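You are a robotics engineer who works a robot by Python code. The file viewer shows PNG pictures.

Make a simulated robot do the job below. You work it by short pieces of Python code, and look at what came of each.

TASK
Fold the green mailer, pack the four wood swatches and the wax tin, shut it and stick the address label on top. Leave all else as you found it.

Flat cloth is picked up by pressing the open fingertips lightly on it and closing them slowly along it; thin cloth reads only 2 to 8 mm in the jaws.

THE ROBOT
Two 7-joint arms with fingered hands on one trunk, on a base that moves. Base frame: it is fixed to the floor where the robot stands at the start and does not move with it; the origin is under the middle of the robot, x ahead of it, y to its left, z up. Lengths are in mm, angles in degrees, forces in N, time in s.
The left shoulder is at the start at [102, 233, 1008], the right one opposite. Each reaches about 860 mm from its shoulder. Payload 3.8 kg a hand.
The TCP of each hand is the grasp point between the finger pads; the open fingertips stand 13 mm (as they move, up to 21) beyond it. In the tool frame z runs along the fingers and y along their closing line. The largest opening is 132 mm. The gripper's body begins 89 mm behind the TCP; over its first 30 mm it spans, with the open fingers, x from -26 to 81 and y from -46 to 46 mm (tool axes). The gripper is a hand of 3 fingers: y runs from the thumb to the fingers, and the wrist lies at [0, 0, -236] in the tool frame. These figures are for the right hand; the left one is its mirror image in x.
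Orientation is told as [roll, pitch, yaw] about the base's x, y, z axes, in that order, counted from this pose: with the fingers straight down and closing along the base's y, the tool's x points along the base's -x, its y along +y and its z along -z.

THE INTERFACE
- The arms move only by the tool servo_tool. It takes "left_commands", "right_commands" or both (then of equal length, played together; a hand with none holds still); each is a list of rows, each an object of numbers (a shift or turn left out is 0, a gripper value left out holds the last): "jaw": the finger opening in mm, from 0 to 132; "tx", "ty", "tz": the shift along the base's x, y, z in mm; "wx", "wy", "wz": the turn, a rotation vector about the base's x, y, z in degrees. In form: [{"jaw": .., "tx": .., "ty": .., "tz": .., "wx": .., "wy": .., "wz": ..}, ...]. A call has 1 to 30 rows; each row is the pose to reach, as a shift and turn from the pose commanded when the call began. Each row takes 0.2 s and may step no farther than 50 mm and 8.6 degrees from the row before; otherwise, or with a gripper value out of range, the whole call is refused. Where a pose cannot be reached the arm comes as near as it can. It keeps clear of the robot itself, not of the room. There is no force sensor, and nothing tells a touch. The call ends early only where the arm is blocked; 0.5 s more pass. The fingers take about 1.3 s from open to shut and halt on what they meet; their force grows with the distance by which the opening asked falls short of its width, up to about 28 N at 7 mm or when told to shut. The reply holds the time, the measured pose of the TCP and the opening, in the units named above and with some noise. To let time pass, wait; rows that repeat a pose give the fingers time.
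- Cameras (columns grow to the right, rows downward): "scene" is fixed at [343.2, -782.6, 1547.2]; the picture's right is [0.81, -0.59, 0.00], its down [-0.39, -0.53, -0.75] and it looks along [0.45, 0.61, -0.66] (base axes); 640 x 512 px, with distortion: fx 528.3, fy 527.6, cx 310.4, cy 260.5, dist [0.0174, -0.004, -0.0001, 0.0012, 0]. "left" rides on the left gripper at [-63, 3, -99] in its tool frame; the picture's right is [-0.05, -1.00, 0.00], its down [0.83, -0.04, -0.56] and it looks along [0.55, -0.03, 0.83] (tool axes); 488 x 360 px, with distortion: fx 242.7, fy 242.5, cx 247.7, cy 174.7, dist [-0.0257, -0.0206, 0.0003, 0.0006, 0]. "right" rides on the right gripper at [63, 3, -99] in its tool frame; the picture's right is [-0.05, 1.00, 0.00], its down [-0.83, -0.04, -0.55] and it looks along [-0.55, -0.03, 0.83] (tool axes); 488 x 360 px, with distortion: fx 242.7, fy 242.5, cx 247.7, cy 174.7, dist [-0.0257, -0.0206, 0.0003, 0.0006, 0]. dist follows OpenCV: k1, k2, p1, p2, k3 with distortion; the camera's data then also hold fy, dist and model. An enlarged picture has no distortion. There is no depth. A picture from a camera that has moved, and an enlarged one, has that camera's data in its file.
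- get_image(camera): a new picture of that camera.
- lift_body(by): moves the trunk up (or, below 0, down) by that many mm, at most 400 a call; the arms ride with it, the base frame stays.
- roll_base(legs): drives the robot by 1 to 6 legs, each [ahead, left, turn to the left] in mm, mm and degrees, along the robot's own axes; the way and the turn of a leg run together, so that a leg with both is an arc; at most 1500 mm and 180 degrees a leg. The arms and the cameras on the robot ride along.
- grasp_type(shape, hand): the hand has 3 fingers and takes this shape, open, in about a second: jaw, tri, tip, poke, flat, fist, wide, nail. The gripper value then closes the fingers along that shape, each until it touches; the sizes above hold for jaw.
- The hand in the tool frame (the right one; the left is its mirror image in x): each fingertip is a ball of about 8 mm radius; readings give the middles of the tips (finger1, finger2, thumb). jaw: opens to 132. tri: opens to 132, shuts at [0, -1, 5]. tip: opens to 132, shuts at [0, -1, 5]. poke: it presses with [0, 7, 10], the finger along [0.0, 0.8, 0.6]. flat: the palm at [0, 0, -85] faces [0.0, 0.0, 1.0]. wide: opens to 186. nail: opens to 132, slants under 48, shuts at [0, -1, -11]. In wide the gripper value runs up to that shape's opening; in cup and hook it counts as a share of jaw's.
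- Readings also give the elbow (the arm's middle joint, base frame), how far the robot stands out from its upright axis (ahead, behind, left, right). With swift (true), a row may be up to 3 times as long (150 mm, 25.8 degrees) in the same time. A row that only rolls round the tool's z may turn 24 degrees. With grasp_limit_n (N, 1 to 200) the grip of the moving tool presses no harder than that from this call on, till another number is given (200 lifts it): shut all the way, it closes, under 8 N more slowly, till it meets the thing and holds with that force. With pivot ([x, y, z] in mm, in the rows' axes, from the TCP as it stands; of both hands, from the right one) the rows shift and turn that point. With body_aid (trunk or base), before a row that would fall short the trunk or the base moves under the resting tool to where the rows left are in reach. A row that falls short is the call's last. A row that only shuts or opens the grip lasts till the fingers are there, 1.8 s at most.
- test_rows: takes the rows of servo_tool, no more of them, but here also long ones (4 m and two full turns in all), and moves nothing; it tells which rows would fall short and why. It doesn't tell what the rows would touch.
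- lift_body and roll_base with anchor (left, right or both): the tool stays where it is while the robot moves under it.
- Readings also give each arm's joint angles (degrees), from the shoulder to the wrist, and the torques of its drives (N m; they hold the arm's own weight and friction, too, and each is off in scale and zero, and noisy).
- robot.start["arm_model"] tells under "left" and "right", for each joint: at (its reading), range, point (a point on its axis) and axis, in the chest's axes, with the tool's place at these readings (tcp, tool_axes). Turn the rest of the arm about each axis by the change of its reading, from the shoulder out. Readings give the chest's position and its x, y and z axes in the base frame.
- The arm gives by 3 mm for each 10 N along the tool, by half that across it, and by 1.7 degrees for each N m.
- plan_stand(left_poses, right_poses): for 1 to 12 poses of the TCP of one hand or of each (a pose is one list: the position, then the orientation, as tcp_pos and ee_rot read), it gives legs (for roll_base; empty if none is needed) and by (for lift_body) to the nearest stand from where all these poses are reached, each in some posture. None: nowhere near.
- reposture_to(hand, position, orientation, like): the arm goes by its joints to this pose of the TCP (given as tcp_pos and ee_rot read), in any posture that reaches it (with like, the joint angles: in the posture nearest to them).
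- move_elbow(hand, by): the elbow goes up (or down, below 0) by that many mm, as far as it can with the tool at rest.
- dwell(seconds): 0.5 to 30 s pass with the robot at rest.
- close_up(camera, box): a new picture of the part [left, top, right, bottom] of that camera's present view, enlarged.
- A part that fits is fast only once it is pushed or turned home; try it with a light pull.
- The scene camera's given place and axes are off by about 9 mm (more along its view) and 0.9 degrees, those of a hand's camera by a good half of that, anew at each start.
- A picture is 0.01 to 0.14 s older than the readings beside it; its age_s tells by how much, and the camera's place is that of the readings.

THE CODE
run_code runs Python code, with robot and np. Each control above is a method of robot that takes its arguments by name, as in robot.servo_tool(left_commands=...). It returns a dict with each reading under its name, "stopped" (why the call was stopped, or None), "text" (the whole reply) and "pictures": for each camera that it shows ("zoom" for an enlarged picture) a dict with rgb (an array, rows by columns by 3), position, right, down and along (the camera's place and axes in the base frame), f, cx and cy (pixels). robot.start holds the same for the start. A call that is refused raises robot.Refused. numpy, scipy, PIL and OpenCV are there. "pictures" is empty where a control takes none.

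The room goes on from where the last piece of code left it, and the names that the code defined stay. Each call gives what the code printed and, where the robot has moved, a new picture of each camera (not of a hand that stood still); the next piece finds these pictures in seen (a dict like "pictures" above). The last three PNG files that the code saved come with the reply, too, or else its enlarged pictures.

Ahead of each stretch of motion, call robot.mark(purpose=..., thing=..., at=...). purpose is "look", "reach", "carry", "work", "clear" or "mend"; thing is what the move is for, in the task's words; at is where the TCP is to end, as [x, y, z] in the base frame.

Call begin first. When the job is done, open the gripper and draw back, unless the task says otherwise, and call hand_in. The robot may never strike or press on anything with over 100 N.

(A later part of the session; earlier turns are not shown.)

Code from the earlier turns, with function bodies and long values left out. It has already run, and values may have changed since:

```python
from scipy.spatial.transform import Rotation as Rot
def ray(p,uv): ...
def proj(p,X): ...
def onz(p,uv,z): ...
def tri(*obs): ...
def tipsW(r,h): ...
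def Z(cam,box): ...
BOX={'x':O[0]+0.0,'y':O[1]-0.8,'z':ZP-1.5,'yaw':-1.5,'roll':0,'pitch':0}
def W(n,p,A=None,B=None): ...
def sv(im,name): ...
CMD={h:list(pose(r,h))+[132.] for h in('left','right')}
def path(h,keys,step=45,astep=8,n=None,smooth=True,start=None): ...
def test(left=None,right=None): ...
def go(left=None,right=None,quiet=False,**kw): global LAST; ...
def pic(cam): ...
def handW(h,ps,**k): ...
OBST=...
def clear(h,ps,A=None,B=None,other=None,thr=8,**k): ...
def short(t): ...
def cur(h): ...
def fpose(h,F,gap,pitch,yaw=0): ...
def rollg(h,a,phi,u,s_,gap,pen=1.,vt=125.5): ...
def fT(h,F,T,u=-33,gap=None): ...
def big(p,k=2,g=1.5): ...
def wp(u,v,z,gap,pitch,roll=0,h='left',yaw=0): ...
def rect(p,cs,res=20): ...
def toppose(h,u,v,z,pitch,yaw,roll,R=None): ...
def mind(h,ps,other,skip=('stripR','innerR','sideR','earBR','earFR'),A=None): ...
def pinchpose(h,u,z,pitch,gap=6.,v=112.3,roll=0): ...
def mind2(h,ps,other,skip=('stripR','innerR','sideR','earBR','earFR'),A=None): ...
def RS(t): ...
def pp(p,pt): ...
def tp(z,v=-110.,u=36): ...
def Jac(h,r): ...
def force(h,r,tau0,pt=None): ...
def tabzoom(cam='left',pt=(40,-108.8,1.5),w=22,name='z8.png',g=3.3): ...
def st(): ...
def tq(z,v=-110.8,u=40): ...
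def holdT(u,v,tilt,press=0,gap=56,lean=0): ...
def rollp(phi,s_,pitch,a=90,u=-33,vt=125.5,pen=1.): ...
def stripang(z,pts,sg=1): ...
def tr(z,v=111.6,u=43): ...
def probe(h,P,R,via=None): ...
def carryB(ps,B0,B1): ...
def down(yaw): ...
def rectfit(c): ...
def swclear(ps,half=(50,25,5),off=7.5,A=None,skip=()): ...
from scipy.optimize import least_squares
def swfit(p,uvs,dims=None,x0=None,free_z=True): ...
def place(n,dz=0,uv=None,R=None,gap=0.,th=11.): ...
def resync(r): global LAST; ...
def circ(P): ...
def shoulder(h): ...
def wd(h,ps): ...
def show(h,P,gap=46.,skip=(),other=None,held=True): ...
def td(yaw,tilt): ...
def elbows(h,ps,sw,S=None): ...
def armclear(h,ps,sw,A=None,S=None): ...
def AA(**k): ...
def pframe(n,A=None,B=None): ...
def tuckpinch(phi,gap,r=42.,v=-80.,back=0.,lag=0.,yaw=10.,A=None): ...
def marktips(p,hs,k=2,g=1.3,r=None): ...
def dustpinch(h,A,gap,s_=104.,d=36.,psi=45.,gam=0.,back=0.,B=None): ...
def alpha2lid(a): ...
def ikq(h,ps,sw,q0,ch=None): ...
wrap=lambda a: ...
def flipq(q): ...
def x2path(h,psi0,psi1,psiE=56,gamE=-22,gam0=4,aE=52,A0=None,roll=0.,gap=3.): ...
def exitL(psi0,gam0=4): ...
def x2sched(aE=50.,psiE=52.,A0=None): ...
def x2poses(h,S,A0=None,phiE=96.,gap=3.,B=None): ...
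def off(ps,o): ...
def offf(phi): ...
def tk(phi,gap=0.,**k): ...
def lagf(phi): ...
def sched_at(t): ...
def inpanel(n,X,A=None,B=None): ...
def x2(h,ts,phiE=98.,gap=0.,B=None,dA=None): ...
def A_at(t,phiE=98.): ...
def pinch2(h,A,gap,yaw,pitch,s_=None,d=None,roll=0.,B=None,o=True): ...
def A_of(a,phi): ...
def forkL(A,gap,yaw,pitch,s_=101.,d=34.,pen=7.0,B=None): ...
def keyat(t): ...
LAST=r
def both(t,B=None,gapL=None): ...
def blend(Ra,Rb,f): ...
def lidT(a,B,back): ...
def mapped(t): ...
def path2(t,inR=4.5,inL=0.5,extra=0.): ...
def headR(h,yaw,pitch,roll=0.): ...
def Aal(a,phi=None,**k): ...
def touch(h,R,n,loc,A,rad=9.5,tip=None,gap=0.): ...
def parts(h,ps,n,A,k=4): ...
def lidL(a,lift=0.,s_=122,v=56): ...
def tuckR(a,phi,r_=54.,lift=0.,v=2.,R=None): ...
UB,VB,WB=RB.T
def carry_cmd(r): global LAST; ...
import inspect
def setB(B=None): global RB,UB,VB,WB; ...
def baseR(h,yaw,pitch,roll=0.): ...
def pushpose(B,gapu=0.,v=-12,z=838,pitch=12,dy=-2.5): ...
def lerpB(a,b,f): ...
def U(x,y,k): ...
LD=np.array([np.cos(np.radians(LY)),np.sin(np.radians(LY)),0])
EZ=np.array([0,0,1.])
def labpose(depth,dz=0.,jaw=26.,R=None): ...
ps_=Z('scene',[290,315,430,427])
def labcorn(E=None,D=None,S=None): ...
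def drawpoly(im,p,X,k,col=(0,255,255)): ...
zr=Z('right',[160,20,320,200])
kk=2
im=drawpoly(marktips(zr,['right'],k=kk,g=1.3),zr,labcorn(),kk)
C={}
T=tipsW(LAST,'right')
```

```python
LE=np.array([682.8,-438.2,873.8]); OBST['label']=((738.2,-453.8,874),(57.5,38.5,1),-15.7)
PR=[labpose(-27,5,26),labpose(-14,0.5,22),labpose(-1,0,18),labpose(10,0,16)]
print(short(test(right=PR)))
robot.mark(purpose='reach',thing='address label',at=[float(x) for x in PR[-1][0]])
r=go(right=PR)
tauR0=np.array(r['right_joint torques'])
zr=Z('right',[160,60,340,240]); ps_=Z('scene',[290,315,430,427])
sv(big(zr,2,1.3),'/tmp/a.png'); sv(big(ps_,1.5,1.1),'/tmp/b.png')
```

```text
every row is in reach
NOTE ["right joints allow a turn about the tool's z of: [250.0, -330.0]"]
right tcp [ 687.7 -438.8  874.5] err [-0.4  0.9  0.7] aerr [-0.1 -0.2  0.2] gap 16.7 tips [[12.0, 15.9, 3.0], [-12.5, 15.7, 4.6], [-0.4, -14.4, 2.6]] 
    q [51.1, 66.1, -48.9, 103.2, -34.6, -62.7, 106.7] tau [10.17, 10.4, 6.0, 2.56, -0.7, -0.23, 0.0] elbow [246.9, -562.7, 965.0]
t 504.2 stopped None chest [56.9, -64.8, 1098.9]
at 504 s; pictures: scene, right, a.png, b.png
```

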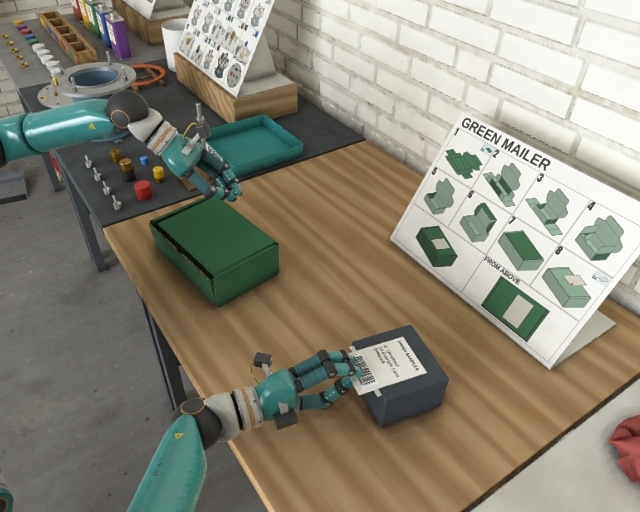

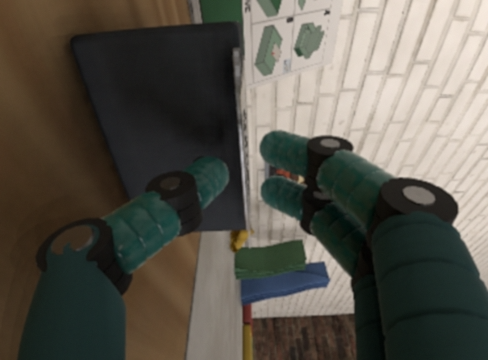

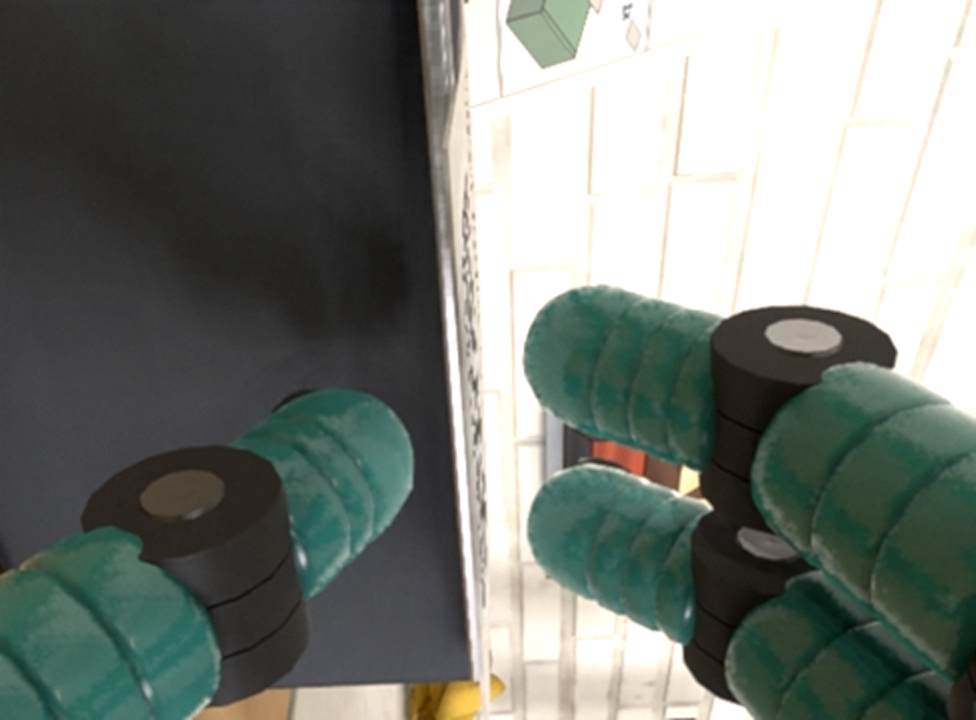

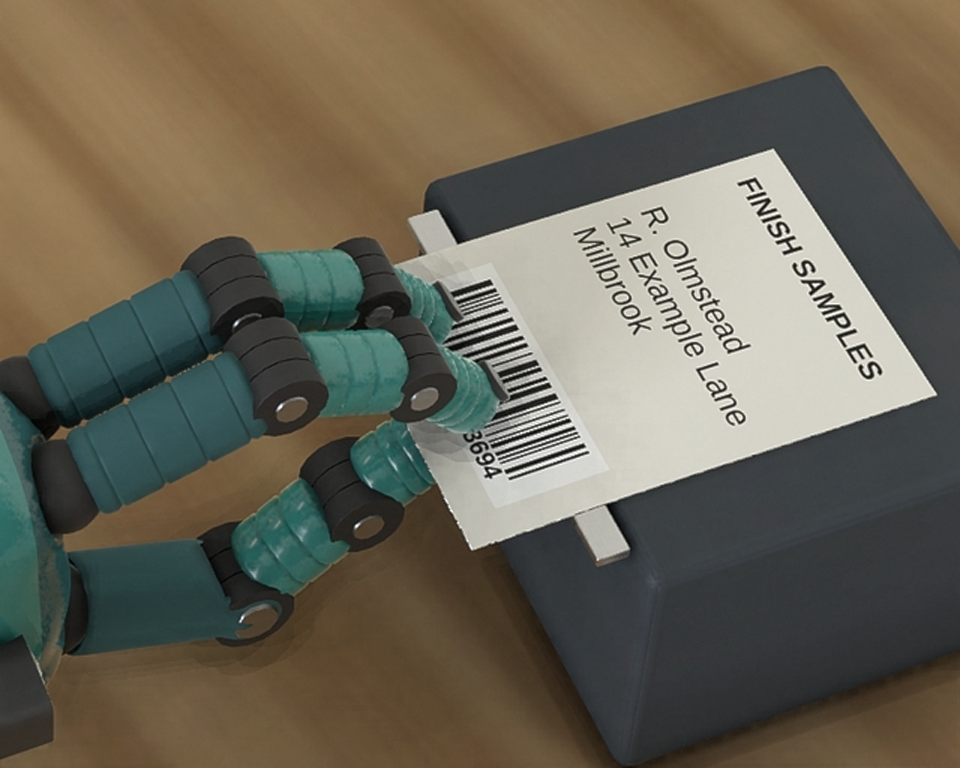

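```python
q=CMD['right']
robot.mark(purpose='reach',thing='address label',at=[float(x) for x in q[0]])
r=go(right=[(q[0],q[1],0.)],grasp_limit_n=8)
print(force('right',r,tauR0))
zr=Z('right',[160,60,340,240]); ps_=Z('scene',[290,315,430,427])
sv(big(zr,2,1.3),'/tmp/a.png'); sv(big(ps_,1.5,1.1),'/tmp/b.png')
```

```text
NOTE ["right joints allow a turn about the tool's z of: [250.0, -330.0]"]
right tcp [ 687.4 -438.8  874.8] err [-0.7  0.9  1. ] aerr [-0.1 -0.1  0.2] gap 0.0 tips [[11.9, 7.3, 5.7], [-12.0, 6.6, 6.2], [-0.2, -7.6, 3.9]] 
    q [51.1, 66.2, -48.9, 103.3, -34.6, -62.7, 106.7] tau [9.59, 9.14, 5.2, 1.68, -0.36, -0.05, 0.01] elbow [244.6, -561.3, 962.3]
t 505.4 stopped None chest [56.9, -64.8, 1098.9]
(array([-4.7,  0.1,  3.3]), array([-0. , -0.3,  0.1, -0.1, -0.2, -0.4,  0. ]), array([ 0.6,  0.2,  0.5,  0.1, -0.2, -0.1, -0. ]))
at 506 s; pictures: scene, right, a.png, b.png
```

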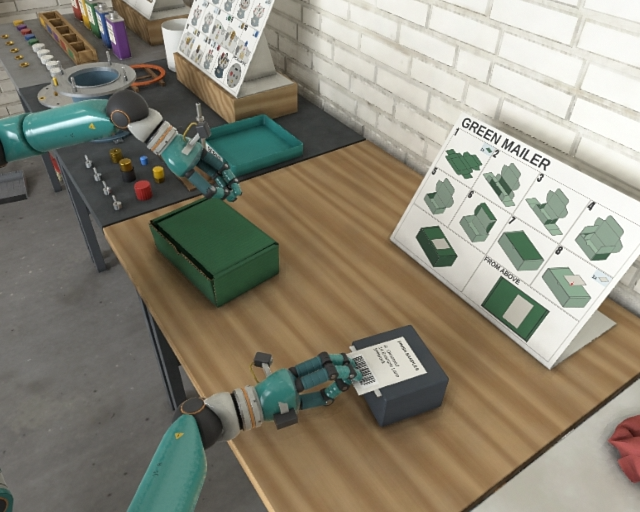

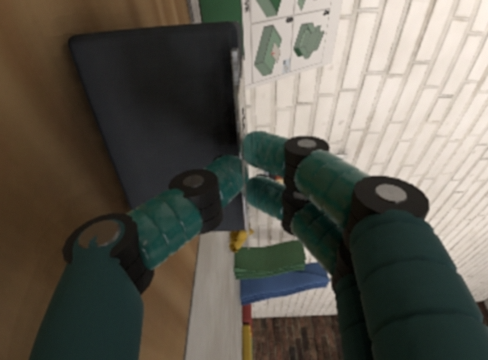

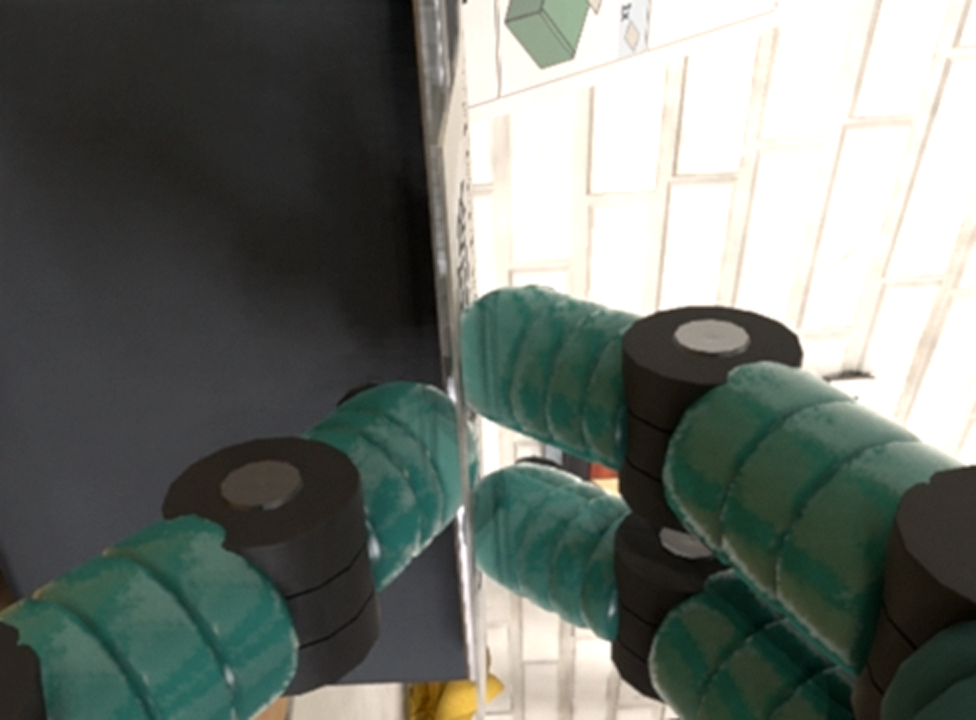

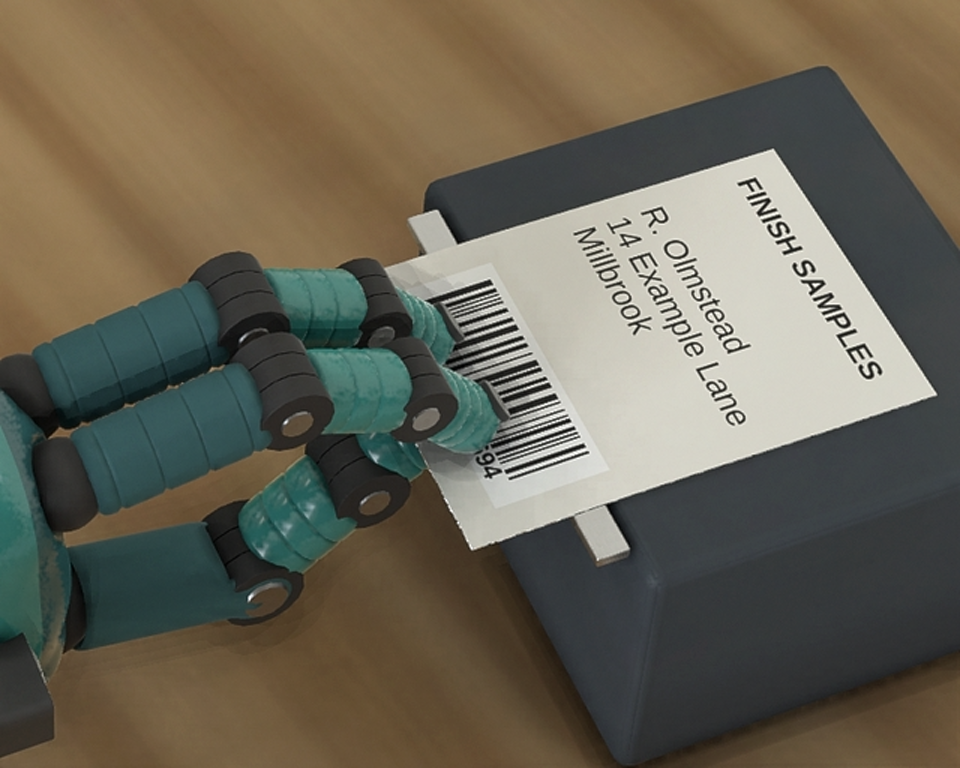

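```python
q=CMD['right']; tauR1=np.array(r['right_joint torques'])
PR=[(q[0]-LD*b+EZ*u_,q[1],0.) for b,u_ in ((2,3),(5,8),(10,15),(15,24))]
robot.mark(purpose='work',thing='address label: peel it off the dispenser',at=[float(x) for x in PR[-1][0]])
r=go(right=PR)
print(force('right',r,tauR1))
zr=Z('right',[120,0,360,240]); ps_=Z('scene',[290,300,450,428])
sv(big(zr,2,1.3),'/tmp/a.png'); sv(big(ps_,1.5,1.1),'/tmp/b.png')
```

```text
NOTE ["right joints allow a turn about the tool's z of: [230.0, -320.0]"]
right tcp [ 672.4 -434.5  897.1] err [-1.3  1.1 -0.7] aerr [0.1 0.2 0.3] gap 0.0 tips [[12.2, 5.5, 5.2], [-12.2, 5.3, 5.3], [-0.2, -7.6, 3.9]] 
    q [50.2, 69.0, -47.2, 109.4, -31.5, -65.4, 103.8] tau [10.6, 9.77, 6.16, 1.8, -0.91, -0.15, 0.03] elbow [239.7, -572.0, 974.3]
t 507.0 stopped None chest [56.9, -64.8, 1098.8]
(array([ 0.1,  0.3, -2.1]), array([-0. ,  0. ,  0. , -0. , -0.1,  0.1,  0. ]), array([ 0.6,  0.2,  0.5,  0.1, -0.2, -0.1, -0. ]))
at 507 s; pictures: scene, right, a.png, b.png
```

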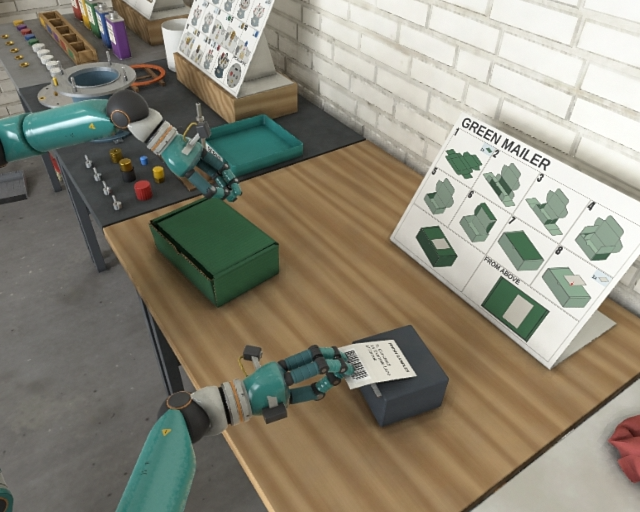

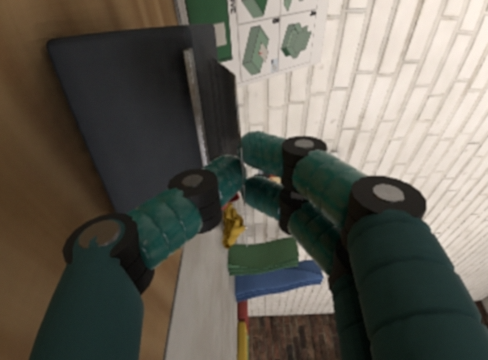

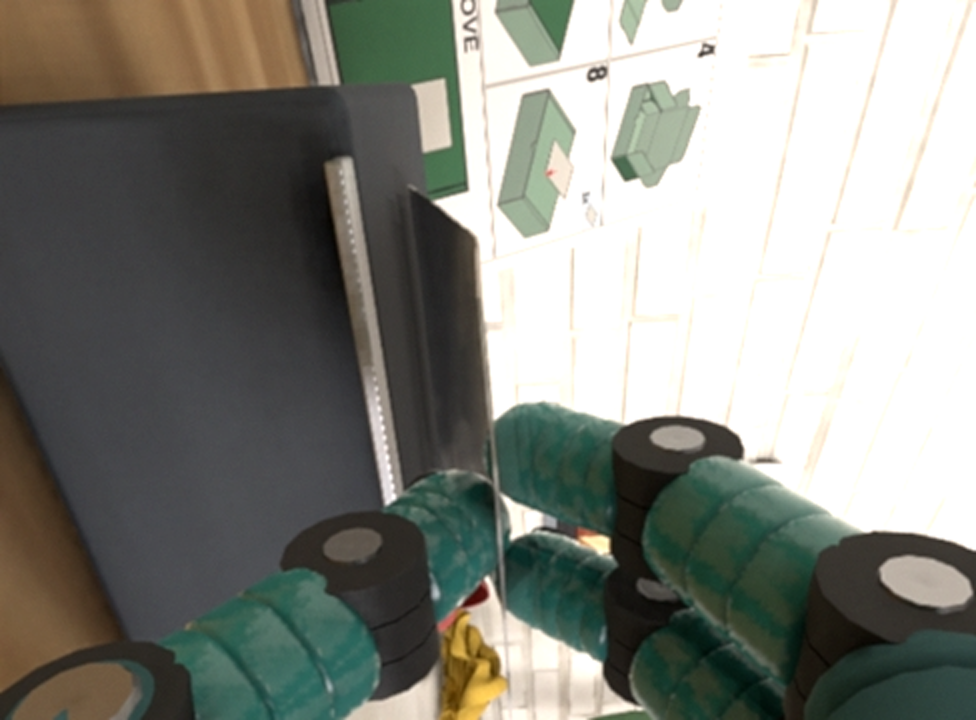

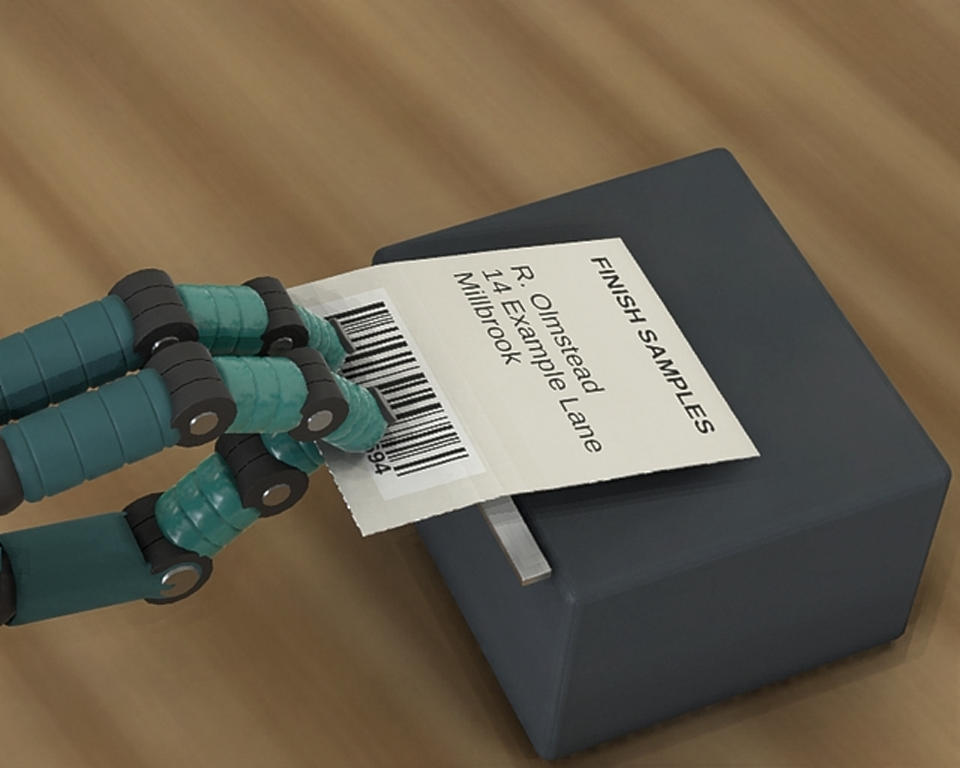

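```python
print('far',[np.round(onz(ps_,U(*uv,1.5),876),1) for uv in ((622,238),(760,456))])
print('bar',np.round([onz(ps_,U(*uv,1.5),877) for uv in ((522,579),(551,571))],1))
print('hingeL',tri((zr,U(477,238,2)),(ps_,U(371,266,1.5))))
print('farL',tri((zr,U(411,187,2)),(ps_,U(622,238,1.5))))
print('nearR',np.round(onz(ps_,U(362,535,1.5),899),1))
z3=Z('scene',[335,330,425,402]); sv(big(z3,1.5,1.1),'/tmp/a.png')
```

```text
far [array([ 790.1, -428.9,  876. ]), array([ 768.7, -502. ,  876. ])]
bar [[ 694.4 -493.5  877. ]
 [ 701.7 -496.   877. ]]
hingeL (array([ 715.8, -409.2,  896.6]), [1.2, 1.2])
farL (array([ 788.6, -430.6,  876.4]), [1.5, 1.5])
nearR [ 660.  -471.1  899. ]
at 509 s; pictures: a.png
```

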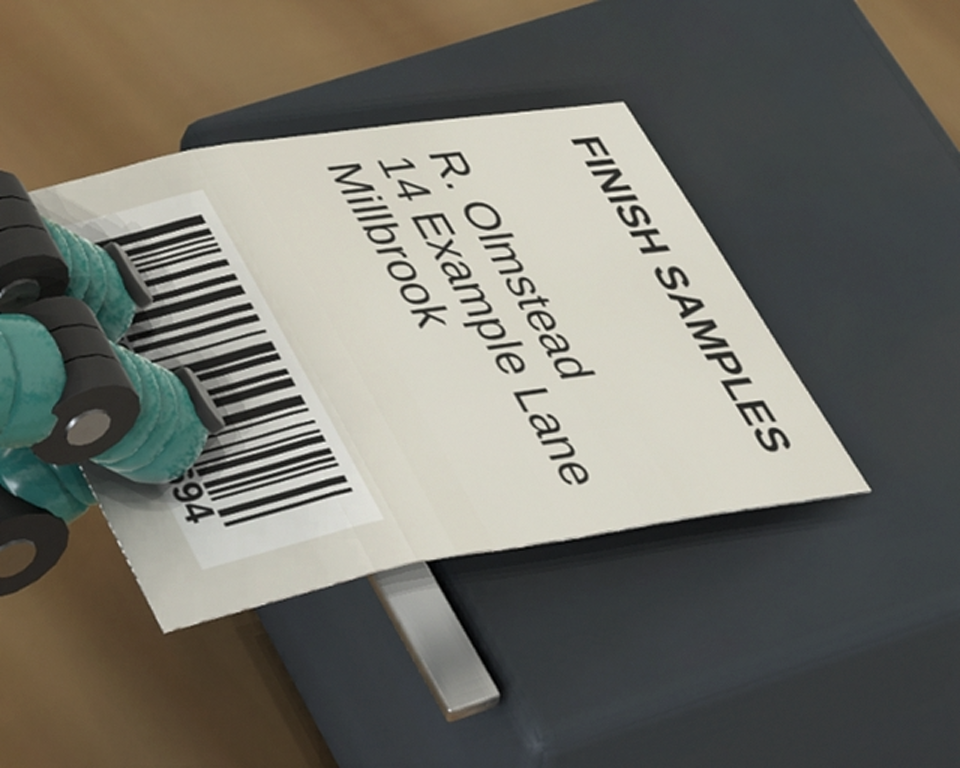

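```python
q=CMD['right']
Rm=baseR('right',-2,3,-90)
keys=[(q[0]+[-6,4,30],q[1],0.),(q[0]+[-14,35,62],blend(q[1],Rm,.25),0.),(np.array([650,-310,968.]),blend(q[1],Rm,.7),0.),(np.array([646,-215,968.]),Rm,0.)]
PR=path('right',keys,step=28)
print(len(PR),short(test(right=PR)))
robot.mark(purpose='carry',thing='address label',at=[float(x) for x in PR[-1][0]])
r=go(right=PR)
ps_=Z('scene',[210,200,370,328]); pr_=pic('right'); pl_=pic('left')
sv(big(ps_,1.5,1.1),'/tmp/a.png'); sv(big(pr_,2,1.3),'/tmp/b.png'); sv(big(pl_,2,1.3),'/tmp/c.png')
```

```text
10 every row is in reach
NOTE ["right joints allow a turn about the tool's z of: [170.0, -330.0]"]
right tcp [ 644.8 -213.7  965.8] err [-1.2  1.3 -2.2] aerr [0.1 0.1 0.4] gap 0.0 tips [[12.2, 5.5, 5.2], [-12.2, 5.3, 5.3], [0.8, -7.5, 3.9]] 
    q [67.5, 52.5, -53.6, 123.6, -20.8, -80.5, 81.9] tau [11.82, 6.15, 6.04, 2.42, -0.98, 0.28, 0.07] elbow [326.8, -490.5, 951.7]
t 513.8 stopped None chest [58.4, -66.5, 1097.1]
at 514 s; pictures: scene, right, a.png, b.png, c.png
```

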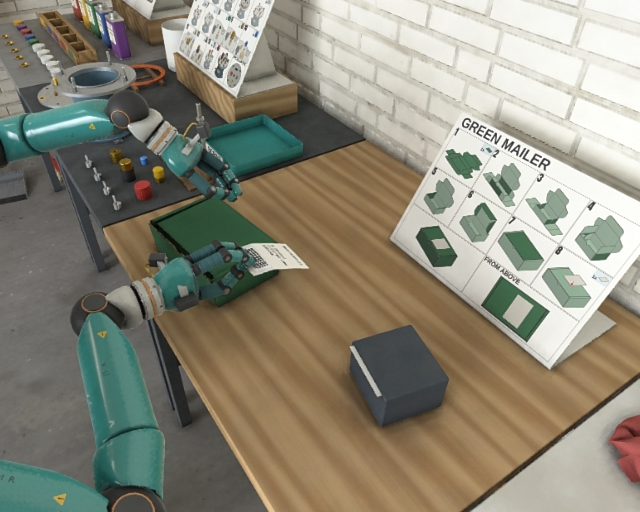

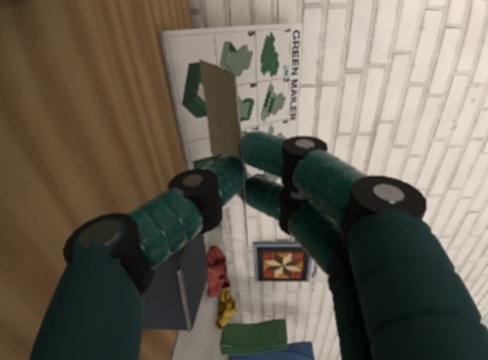

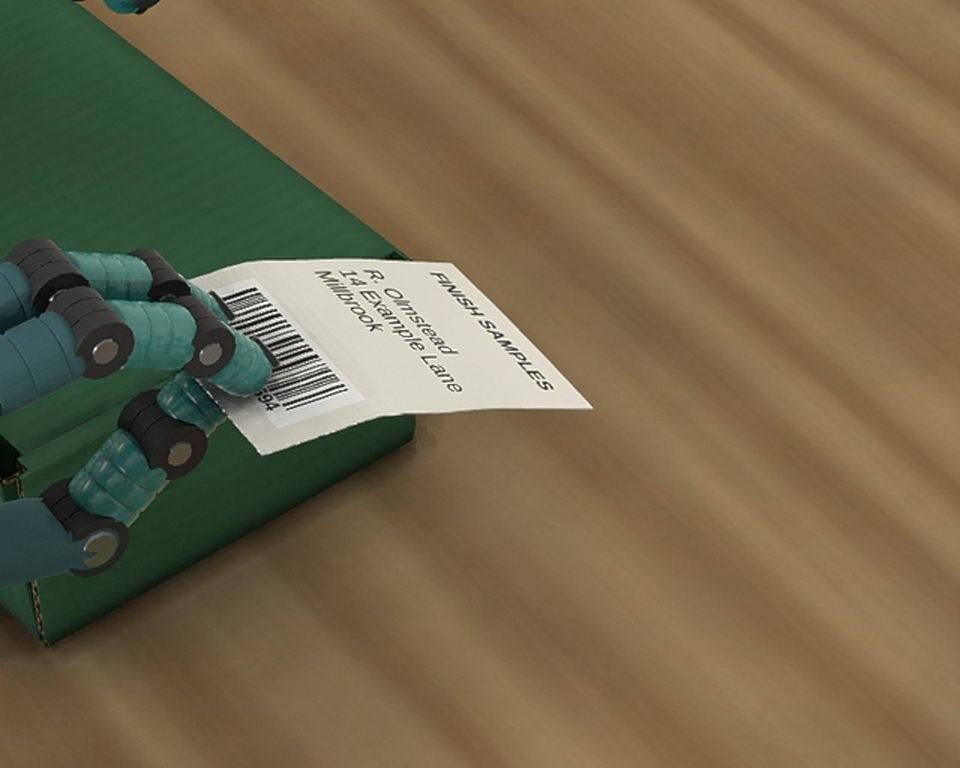

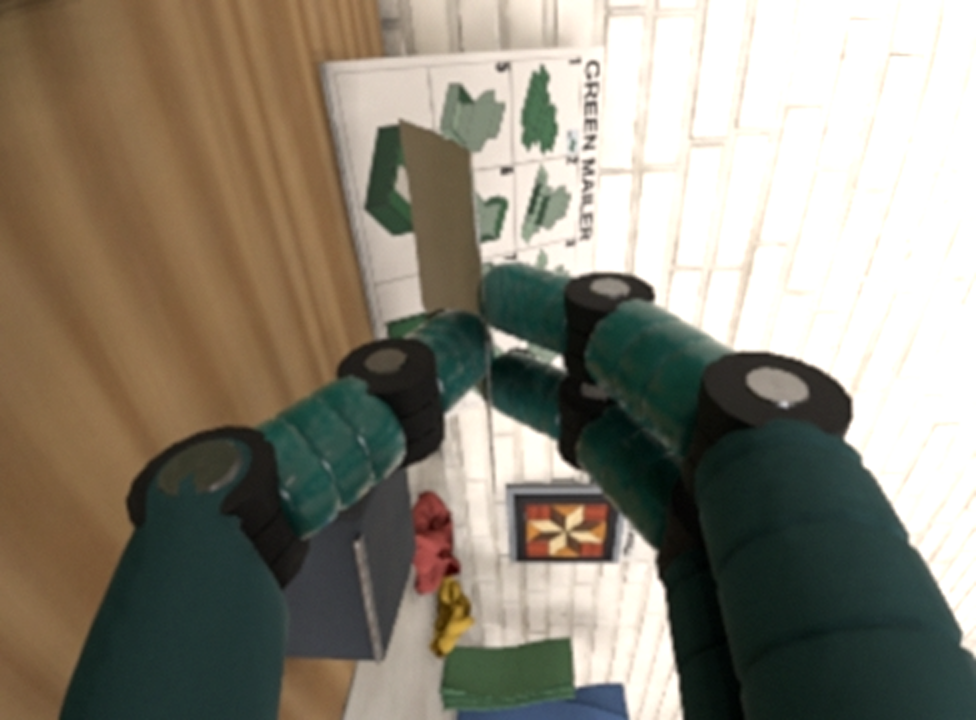

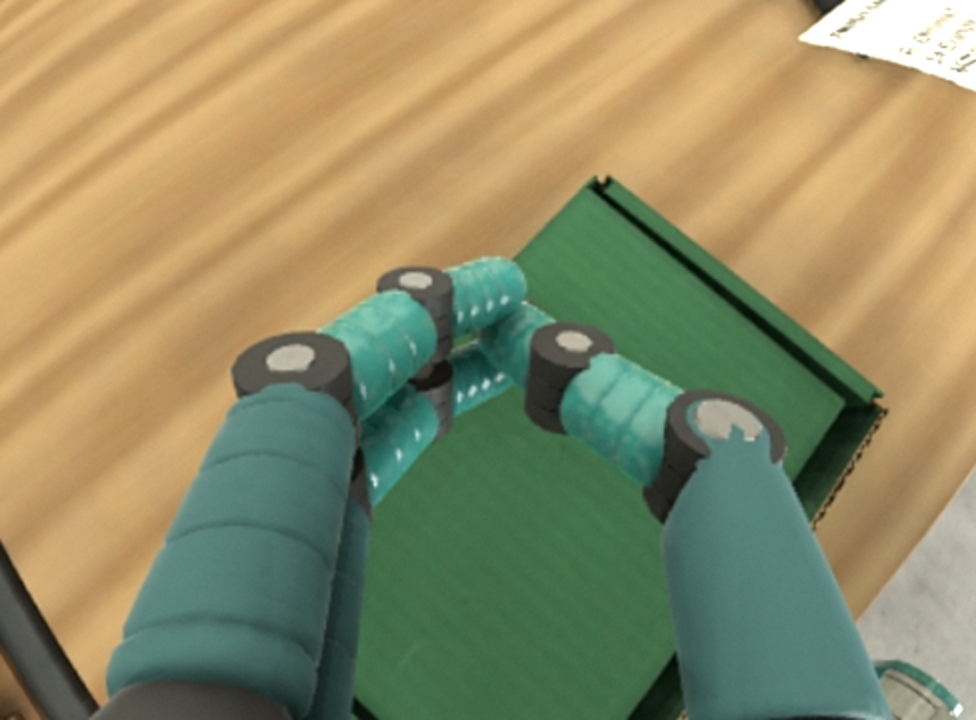

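```python
def labT(x):
    """label nodes in the tool frame: rows = near, hinge1, hinge2, far ; returns centre line and side vector"""
    ox,oy,oz,yaw,roll,p0,b1,b2=x
    M=Rot.from_euler('yz',[yaw,roll],degrees=True).as_matrix(); P=[np.zeros(3)]; a=p0
    for b in (0,b1,b2):
        a+=b; P.append(P[-1]+38.2*np.array([0,-np.sin(np.radians(a)),np.cos(np.radians(a))]))
    return np.array(P)@M.T+[ox,oy,oz],M[:,0]*38
def labW(x,ps):
    P,S_=labT(x); return P@ps[1].T+ps[0],ps[1]@S_
hp=cur('right')
ob=[(0,-1,ps_,U(262,455,1.5)),(1,-1,ps_,U(380,416,1.5)),(3,-1,ps_,U(593,408,1.5)),(3,1,ps_,U(450,263,1.5)),(1,1,ps_,U(247,262,1.5)),
    (3,1,pr_,U(400,120,2)),(1,1,pr_,U(470,152,2)),(0,-1,pr_,U(494,495,2)),(3,1,pl_,U(800,39,2))]
def fl(y):
    x=y[:8]; P,S_=labW(x,hp); rr=[]
    for i,sg,p,uv in ob:
        X=P[i]+sg*S_+(y[8:11] if p is ps_ else 0); d=(X-p['position'])@p['along']; rr.extend((proj(p,X)[0]-uv)*d/p['f']*(0.5 if p is pl_ else 1))
    return np.r_[rr,0.3*(y[8:11]-[1,-1,2]),0.1*(x[7]-5),0.5*(x[1]+1)]
res=least_squares(fl,[0,-1,-5,0,0,3,18,5,0,0,0]); XL=res.x[:8]; print(np.round(res.x,1),np.round(np.hypot(*res.fun[:18].reshape(-1,2).T),1))
P,S_=labW(XL,hp); print(P,S_); print(labT(XL))
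```

```text
[-1.7  1.1 -6.6 -1.2  0.7  4.  15.7  4.7  2.   0.1  2.3] [0.7 0.9 0.1 0.4 0.8 0.  0.4 0.9 1. ]
[[ 638.2 -215.2  967.3]
 [ 676.1 -217.   962.6]
 [ 711.3 -218.5  947.8]
 [ 745.1 -219.9  930.1]] [ 1.9 38.   0.5]
(array([[ -1.7,   1.1,  -6.6],
       [ -2.4,  -1.5,  31.5],
       [ -3. , -14.4,  67.5],
       [ -3.5, -30.2, 102.2]]), array([38. ,  0.5,  0.8]))
at 514 s; pictures: none, as the robot has not moved
```

```python
from scipy.optimize import minimize
# true thumb / finger shape from the scene picture
def intool(p,uv,x0,ps=hp,bias=np.array([2,0,2.3])):
    o,d=ray(p,uv); o=(o-bias-ps[0])@ps[1]; d=d@ps[1]; t=(x0-o[0])/d[0]; return np.round(o+t*d,1)
print('thumb joints',intool(ps_,U(178,453,1.5),-10),intool(ps_,U(100,547,1.5),-11),'finger',intool(ps_,U(210,352,1.5),-21),intool(ps_,U(105,350,1.5),-22))
Lseg=38.2; KK=4.3
def shape(a1,h1):
    """a1: slope of held strip, h1: height of hinge 1 above the lid -> a2,a3"""
    def hs(x): h2=h1-Lseg*np.sin(np.radians(x[0])); return h2,h2-Lseg*np.sin(np.radians(x[1]))
    def E(x):
        h2,h3=hs(x); return .5*KK*np.radians(1)*((x[0]-a1)**2+(x[1]-x[0])**2)+(h1+h2)/2+(h2+h3)/2
    r_=minimize(E,[5,2],constraints=[{'type':'ineq','fun':lambda x:np.array(hs(x))}],method='SLSQP'); return r_.x,hs(r_.x)
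AL=Aal(91.2,84); FL_=pframe('lid',AL)
FAR=W('lid',np.array([148+16.5,-19.7,-1.5]),AL).reshape(3); print('far target',FAR,'near',W('lid',np.array([148+131,-19.7,-1.5]),AL))
def place(th,h0,jaw=0.):
    """hand pose for pitch th with the label's near edge h0 above the lid and the far edge over its target"""
    R=baseR('right',BOX['yaw']+1.2,th,-90); a1=th+4; h1=h0-Lseg*np.sin(np.radians(a1)); (a2,a3),(h2,h3)=shape(a1,h1)
    reach=Lseg*np.cos(np.radians([a1,a2,a3])).sum(); near=FAR-UB*reach+EZ*h0
    nodes=[near]; 
    for a in (a1,a2,a3): nodes.append(nodes[-1]+Lseg*(UB*np.cos(np.radians(a))-EZ*np.sin(np.radians(a))))
    return (near-R@np.array([XL[0],-0.5,XL[2]]),R,jaw),np.array(nodes),(round(a1),round(a2),round(a3),round(h1,1),round(h2,1),round(h3,1))
def labdist(nodes,h,ps):
    X,rr,nm=handW(h,ps); Pn=np.vstack([np.linspace(nodes[i],nodes[i+1],8) for i in range(3)]); Pn=np.vstack([Pn+VB*v for v in np.linspace(-38,38,9)])
    d=np.linalg.norm(X[:,None]-Pn[None],axis=2).min(1)-rr; return nm[d.argmin()],round(float(d.min()),1)
for th,h0 in ((12,68),(15,55),(19,45),(24,37),(28,33),(32,31),(36,29)):
    q,nd,inf=place(th,h0); pin=lidL(91.2,0,s_=33,v=-15)
    print(th,h0,np.round(q[0]),inf,mind2('right',(q[0],q[1],1.),pin,skip=(),A=AL),labdist(nd,'left',CMD['left']),labdist(nd,'left',pin),round(wd('right',q)))
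```

```text
thumb joints [-10.  -16.9 -15.7] [-11.  -38.4 -41.1] finger [-21.   24.7 -11.1] [-22.   39.5 -41.9]
far target [753.6 -26.  875.4] near [639.4 -34.1 873. ]
12 68 [659. -31. 943.] (16, 31, 35, np.float64(57.5), np.float64(37.8), np.float64(16.0)) [(-7.0, 'O:th.11/f1tip'), (34.9, 'front/th.7'), (37.9, 'lid/th.7')] ('f2tip', 25.1) ('th.8', -8.8) 429
15 55 [661. -31. 929.] (19, 32, 35, np.float64(42.6), np.float64(22.1), np.float64(0.0)) [(-3.6, 'O:th.10/f1tip'), (24.0, 'front/th.7'), (27.4, 'lid/th.7')] ('f2tip', 38.0) ('f2.2', -7.2) 432
19 45 [655. -31. 919.] (23, 25, 22, np.float64(30.1), np.float64(14.1), np.float64(0.0)) [(7.0, 'O:th.10/f1tip'), (17.4, 'front/th.7'), (24.2, 'lid/th.7')] ('f2tip', 48.4) ('f2tip', -4.9) 430
24 37 [652. -31. 910.] (28, 19, 10, np.float64(19.1), np.float64(6.7), np.float64(0.0)) [(13.9, 'front/th.7'), (14.6, 'O:th.9/f1tip'), (18.6, 'lid/thtip')] ('f2tip', 55.6) ('f2tip', -1.3) 432
28 33 [652. -31. 906.] (32, 16, 3, np.float64(12.8), np.float64(2.3), np.float64(0.0)) [(13.3, 'front/th.7'), (14.0, 'O:body/f1.6'), (14.1, 'lid/thtip')] ('f2tip', 58.4) ('f2tip', 1.0) 437
32 31 [653. -31. 903.] (36, 13, 0, np.float64(8.5), np.float64(0.0), np.float64(0.0)) [(11.7, 'O:body/f1.7'), (11.7, 'lid/thtip'), (14.4, 'front/th.7')] ('f2tip', 59.6) ('f2tip', 2.1) 442
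36 29 [654. -31. 901.] (40, 7, 0, np.float64(4.4), np.float64(0.0), np.float64(0.0)) [(8.9, 'O:body/f1.7'), (9.3, 'lid/thtip'), (15.4, 'front/th.7')] ('f2tip', 59.6) ('f2tip', 2.1) 449
at 514 s; pictures: none, as the robot has not moved
```

```python
RLT=headR('left',70,44)
hov=lidL(91.2,50,s_=33,v=-10); pin=lidL(91.2,0.5,s_=35,v=-19.7)
qa,nda,_=place(12,68); qb,ndb,inf=place(30,31); print(inf)
print(mind2('right',(qb[0],qb[1],12.),pin,skip=(),A=AL),mind2('right',(qa[0],qa[1],1.),hov,skip=(),A=AL),labdist(nda,'left',hov),wd('left',pin),wd('left',hov))
q=CMD['right']
PR=path('right',[(np.array([654,-100,956.]),blend(q[1],qa[1],.7),0.),qa],step=26); PL=path('left',[hov],n=len(PR))
print(len(PR),short(test(left=PL+[pin],right=PR+[qb])))
print([clear('left',a_,thr=20,other=b_) for a_,b_ in zip(PL,PR)])
```

```text
(34, 14, 0, np.float64(9.6), np.float64(0.1), np.float64(0.0))
[(7.2, 'lid/thtip'), (9.5, 'front/th.6'), (15.9, 'tuck/th.5')] [(24.8, 'O:th.7/f1tip'), (34.9, 'front/th.7'), (37.9, 'lid/th.7')] ('f2tip', 16.4) 565.9506791845246 564.2840599894863
8 every row is in reach
[[], [], [], [], [], [], [], []]
at 516 s; pictures: scene
```

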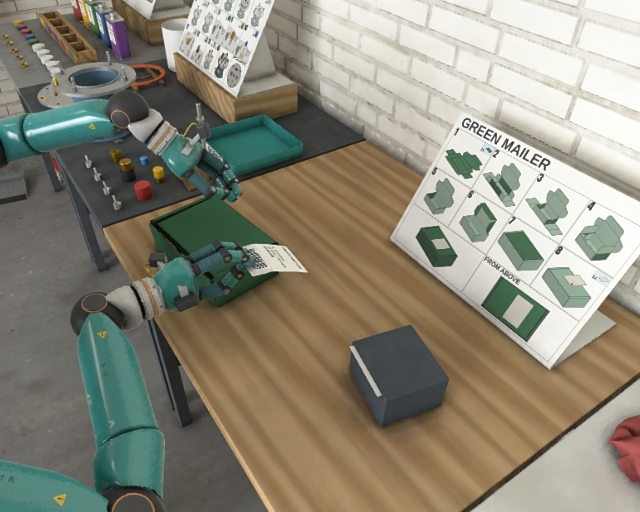

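```python
ps_=Z('scene',[210,200,370,328]); pr_=pic('right')
sv(big(ps_,1.5,1.1),'/tmp/a.png'); sv(big(pr_,2,1.3),'/tmp/b.png')
```

```text
at 518 s; pictures: a.png, b.png
```

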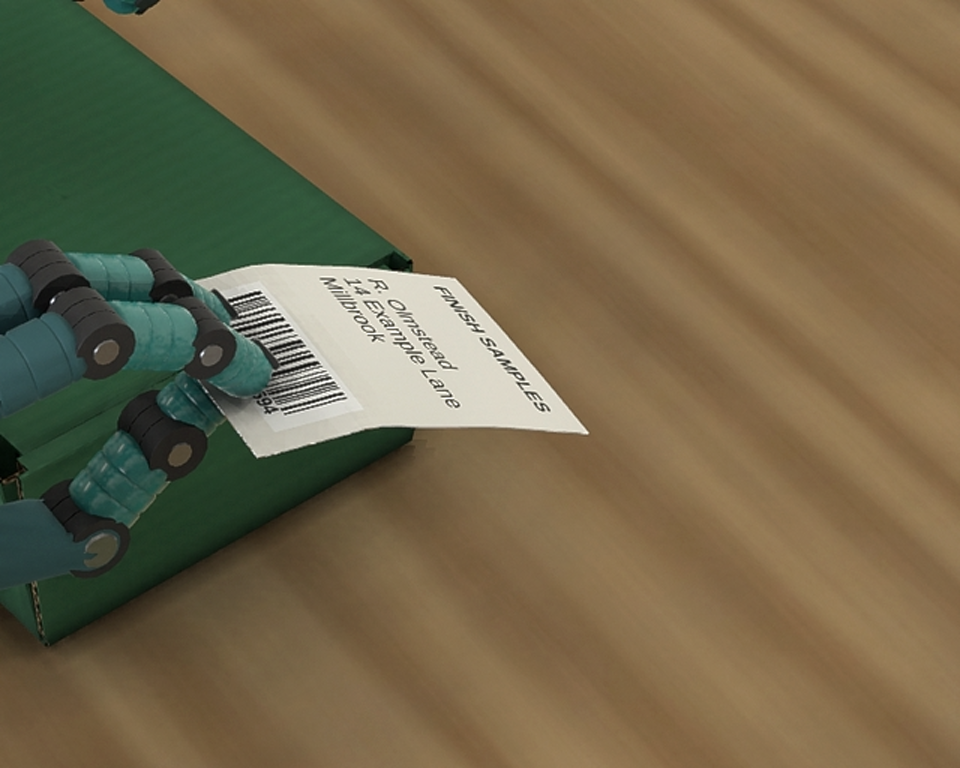

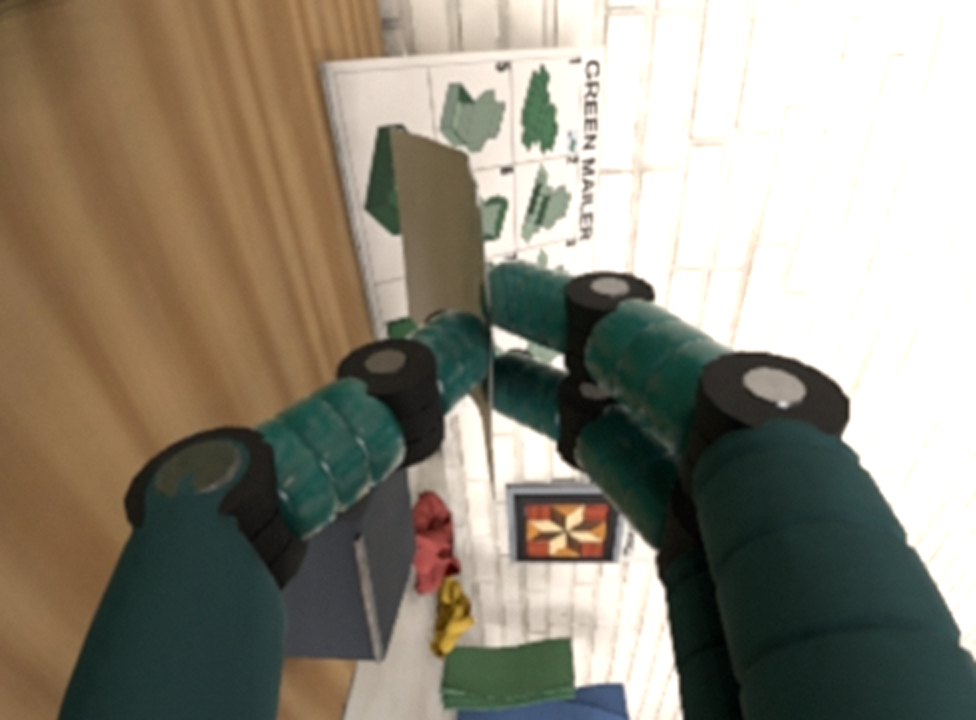

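```python
ob=[(0,-1,ps_,U(258,457,1.5)),(1,-1,ps_,U(375,427,1.5)),(3,-1,ps_,U(589,433,1.5)),(3,1,ps_,U(455,278,1.5)),
    (3,1,pr_,U(390,129,2)),(1,1,pr_,U(467,154,2)),(0,-1,pr_,U(494,497,2))]
res=least_squares(fl,res.x); XL=res.x[:8]; print(np.round(res.x,1),np.round(np.hypot(*res.fun[:14].reshape(-1,2).T),1))
def place(th,h0,jaw=0.):
    R=baseR('right',BOX['yaw']-XL[3],th,-90); a1=th+XL[5]; h1=h0-Lseg*np.sin(np.radians(a1)); (a2,a3),(h2,h3)=shape(a1,h1)
    reach=Lseg*np.cos(np.radians([a1,a2,a3])).sum(); near=FAR-UB*reach+EZ*h0
    nodes=[near]
    for a in (a1,a2,a3): nodes.append(nodes[-1]+Lseg*(UB*np.cos(np.radians(a))-EZ*np.sin(np.radians(a))))
    return (near-R@np.array([XL[0],0.,XL[2]]),R,jaw),np.array(nodes),[round(float(x),1) for x in (a1,a2,a3,h1,h2,h3)]
qa,nda,inf=place(8,74); print(inf,np.round(qa[0]))
hov=lidL(91.2,56,s_=33,v=-10); print(labdist(nda,'left',hov))
assert abs(XL[3])<6 and inf[-1]>12
PR=path('right',[(np.array([654,-100,960.]),blend(q[1],qa[1],.7),0.),qa],step=30); PL=path('left',[hov],n=len(PR))
robot.mark(purpose='carry',thing='address label',at=[float(x) for x in PR[-1][0]])
r=go(left=PL,right=PR)
ps_=Z('scene',[150,160,300,280]); pr_=pic('right'); pl_=pic('left')
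TGT=np.array([W('lid',np.array([148+s_,v,-1.5]),AL).reshape(3) for s_,v in ((131,-57.7),(131,18.3),(16.5,18.3),(16.5,-57.7))])
def drawlab(im,p,k):
    P,S_=labW(XL,cur('right')); drawpoly(im,p,np.vstack([P-S_,(P+S_)[::-1]]),k,(255,60,255)); return drawpoly(im,p,TGT,k)
sv(drawlab(big(ps_,1.5,1.1),ps_,1.5),'/tmp/a.png'); sv(drawlab(big(pr_,2,1.3),pr_,2),'/tmp/b.png'); sv(drawlab(big(pl_,2,1.1),pl_,2),'/tmp/c.png')
```

```text
[-1.2  1.8 -7.3 -3.3  1.9  7.3 14.7  5.   2.2 -0.6  2.7] [1.2 1.1 0.3 0.3 0.3 0.4 0.5]
[15.3, 30.5, 34.2, 63.9, 44.5, 23.1] [659. -31. 948.]
('f2tip', 15.7)
NOTE ["left joints allow a turn about the tool's z of: [40.0, -290.0]", "right joints allow a turn about the tool's z of: [150.0, -330.0]"]
left tcp [735.4 -24.7 948.2] err [ 0.4  0.3 -3.5] aerr [0.1 0.2 0.4] gap 0.1 tips [[-12.1, 3.3, 5.4], [12.8, 3.0, 4.7], [0.3, -2.7, 3.0]] 
    q [93.0, 40.3, -39.0, 61.6, -90.7, 67.7, -124.0] tau [19.06, 5.27, 5.36, 2.46, 0.28, -0.78, 0.12] elbow [406.1, 262.0, 1041.1]
right tcp [658.4 -30.5 947.4] err [-1.   0.6 -1. ] aerr [0.2 0.  0.4] gap 0.0 tips [[12.2, 5.5, 5.2], [-12.2, 5.3, 5.3], [0.8, -7.5, 3.9]] 
    q [79.3, 28.5, -60.5, 105.6, -18.0, -79.7, 77.4] tau [14.51, 2.92, 6.18, 3.19, -0.78, 0.34, -0.01] elbow [379.1, -352.0, 936.7]
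t 520.2 stopped None chest [58.3, -66.4, 1097.5]
at 520 s; pictures: scene, right, left, a.png, b.png, c.png
```

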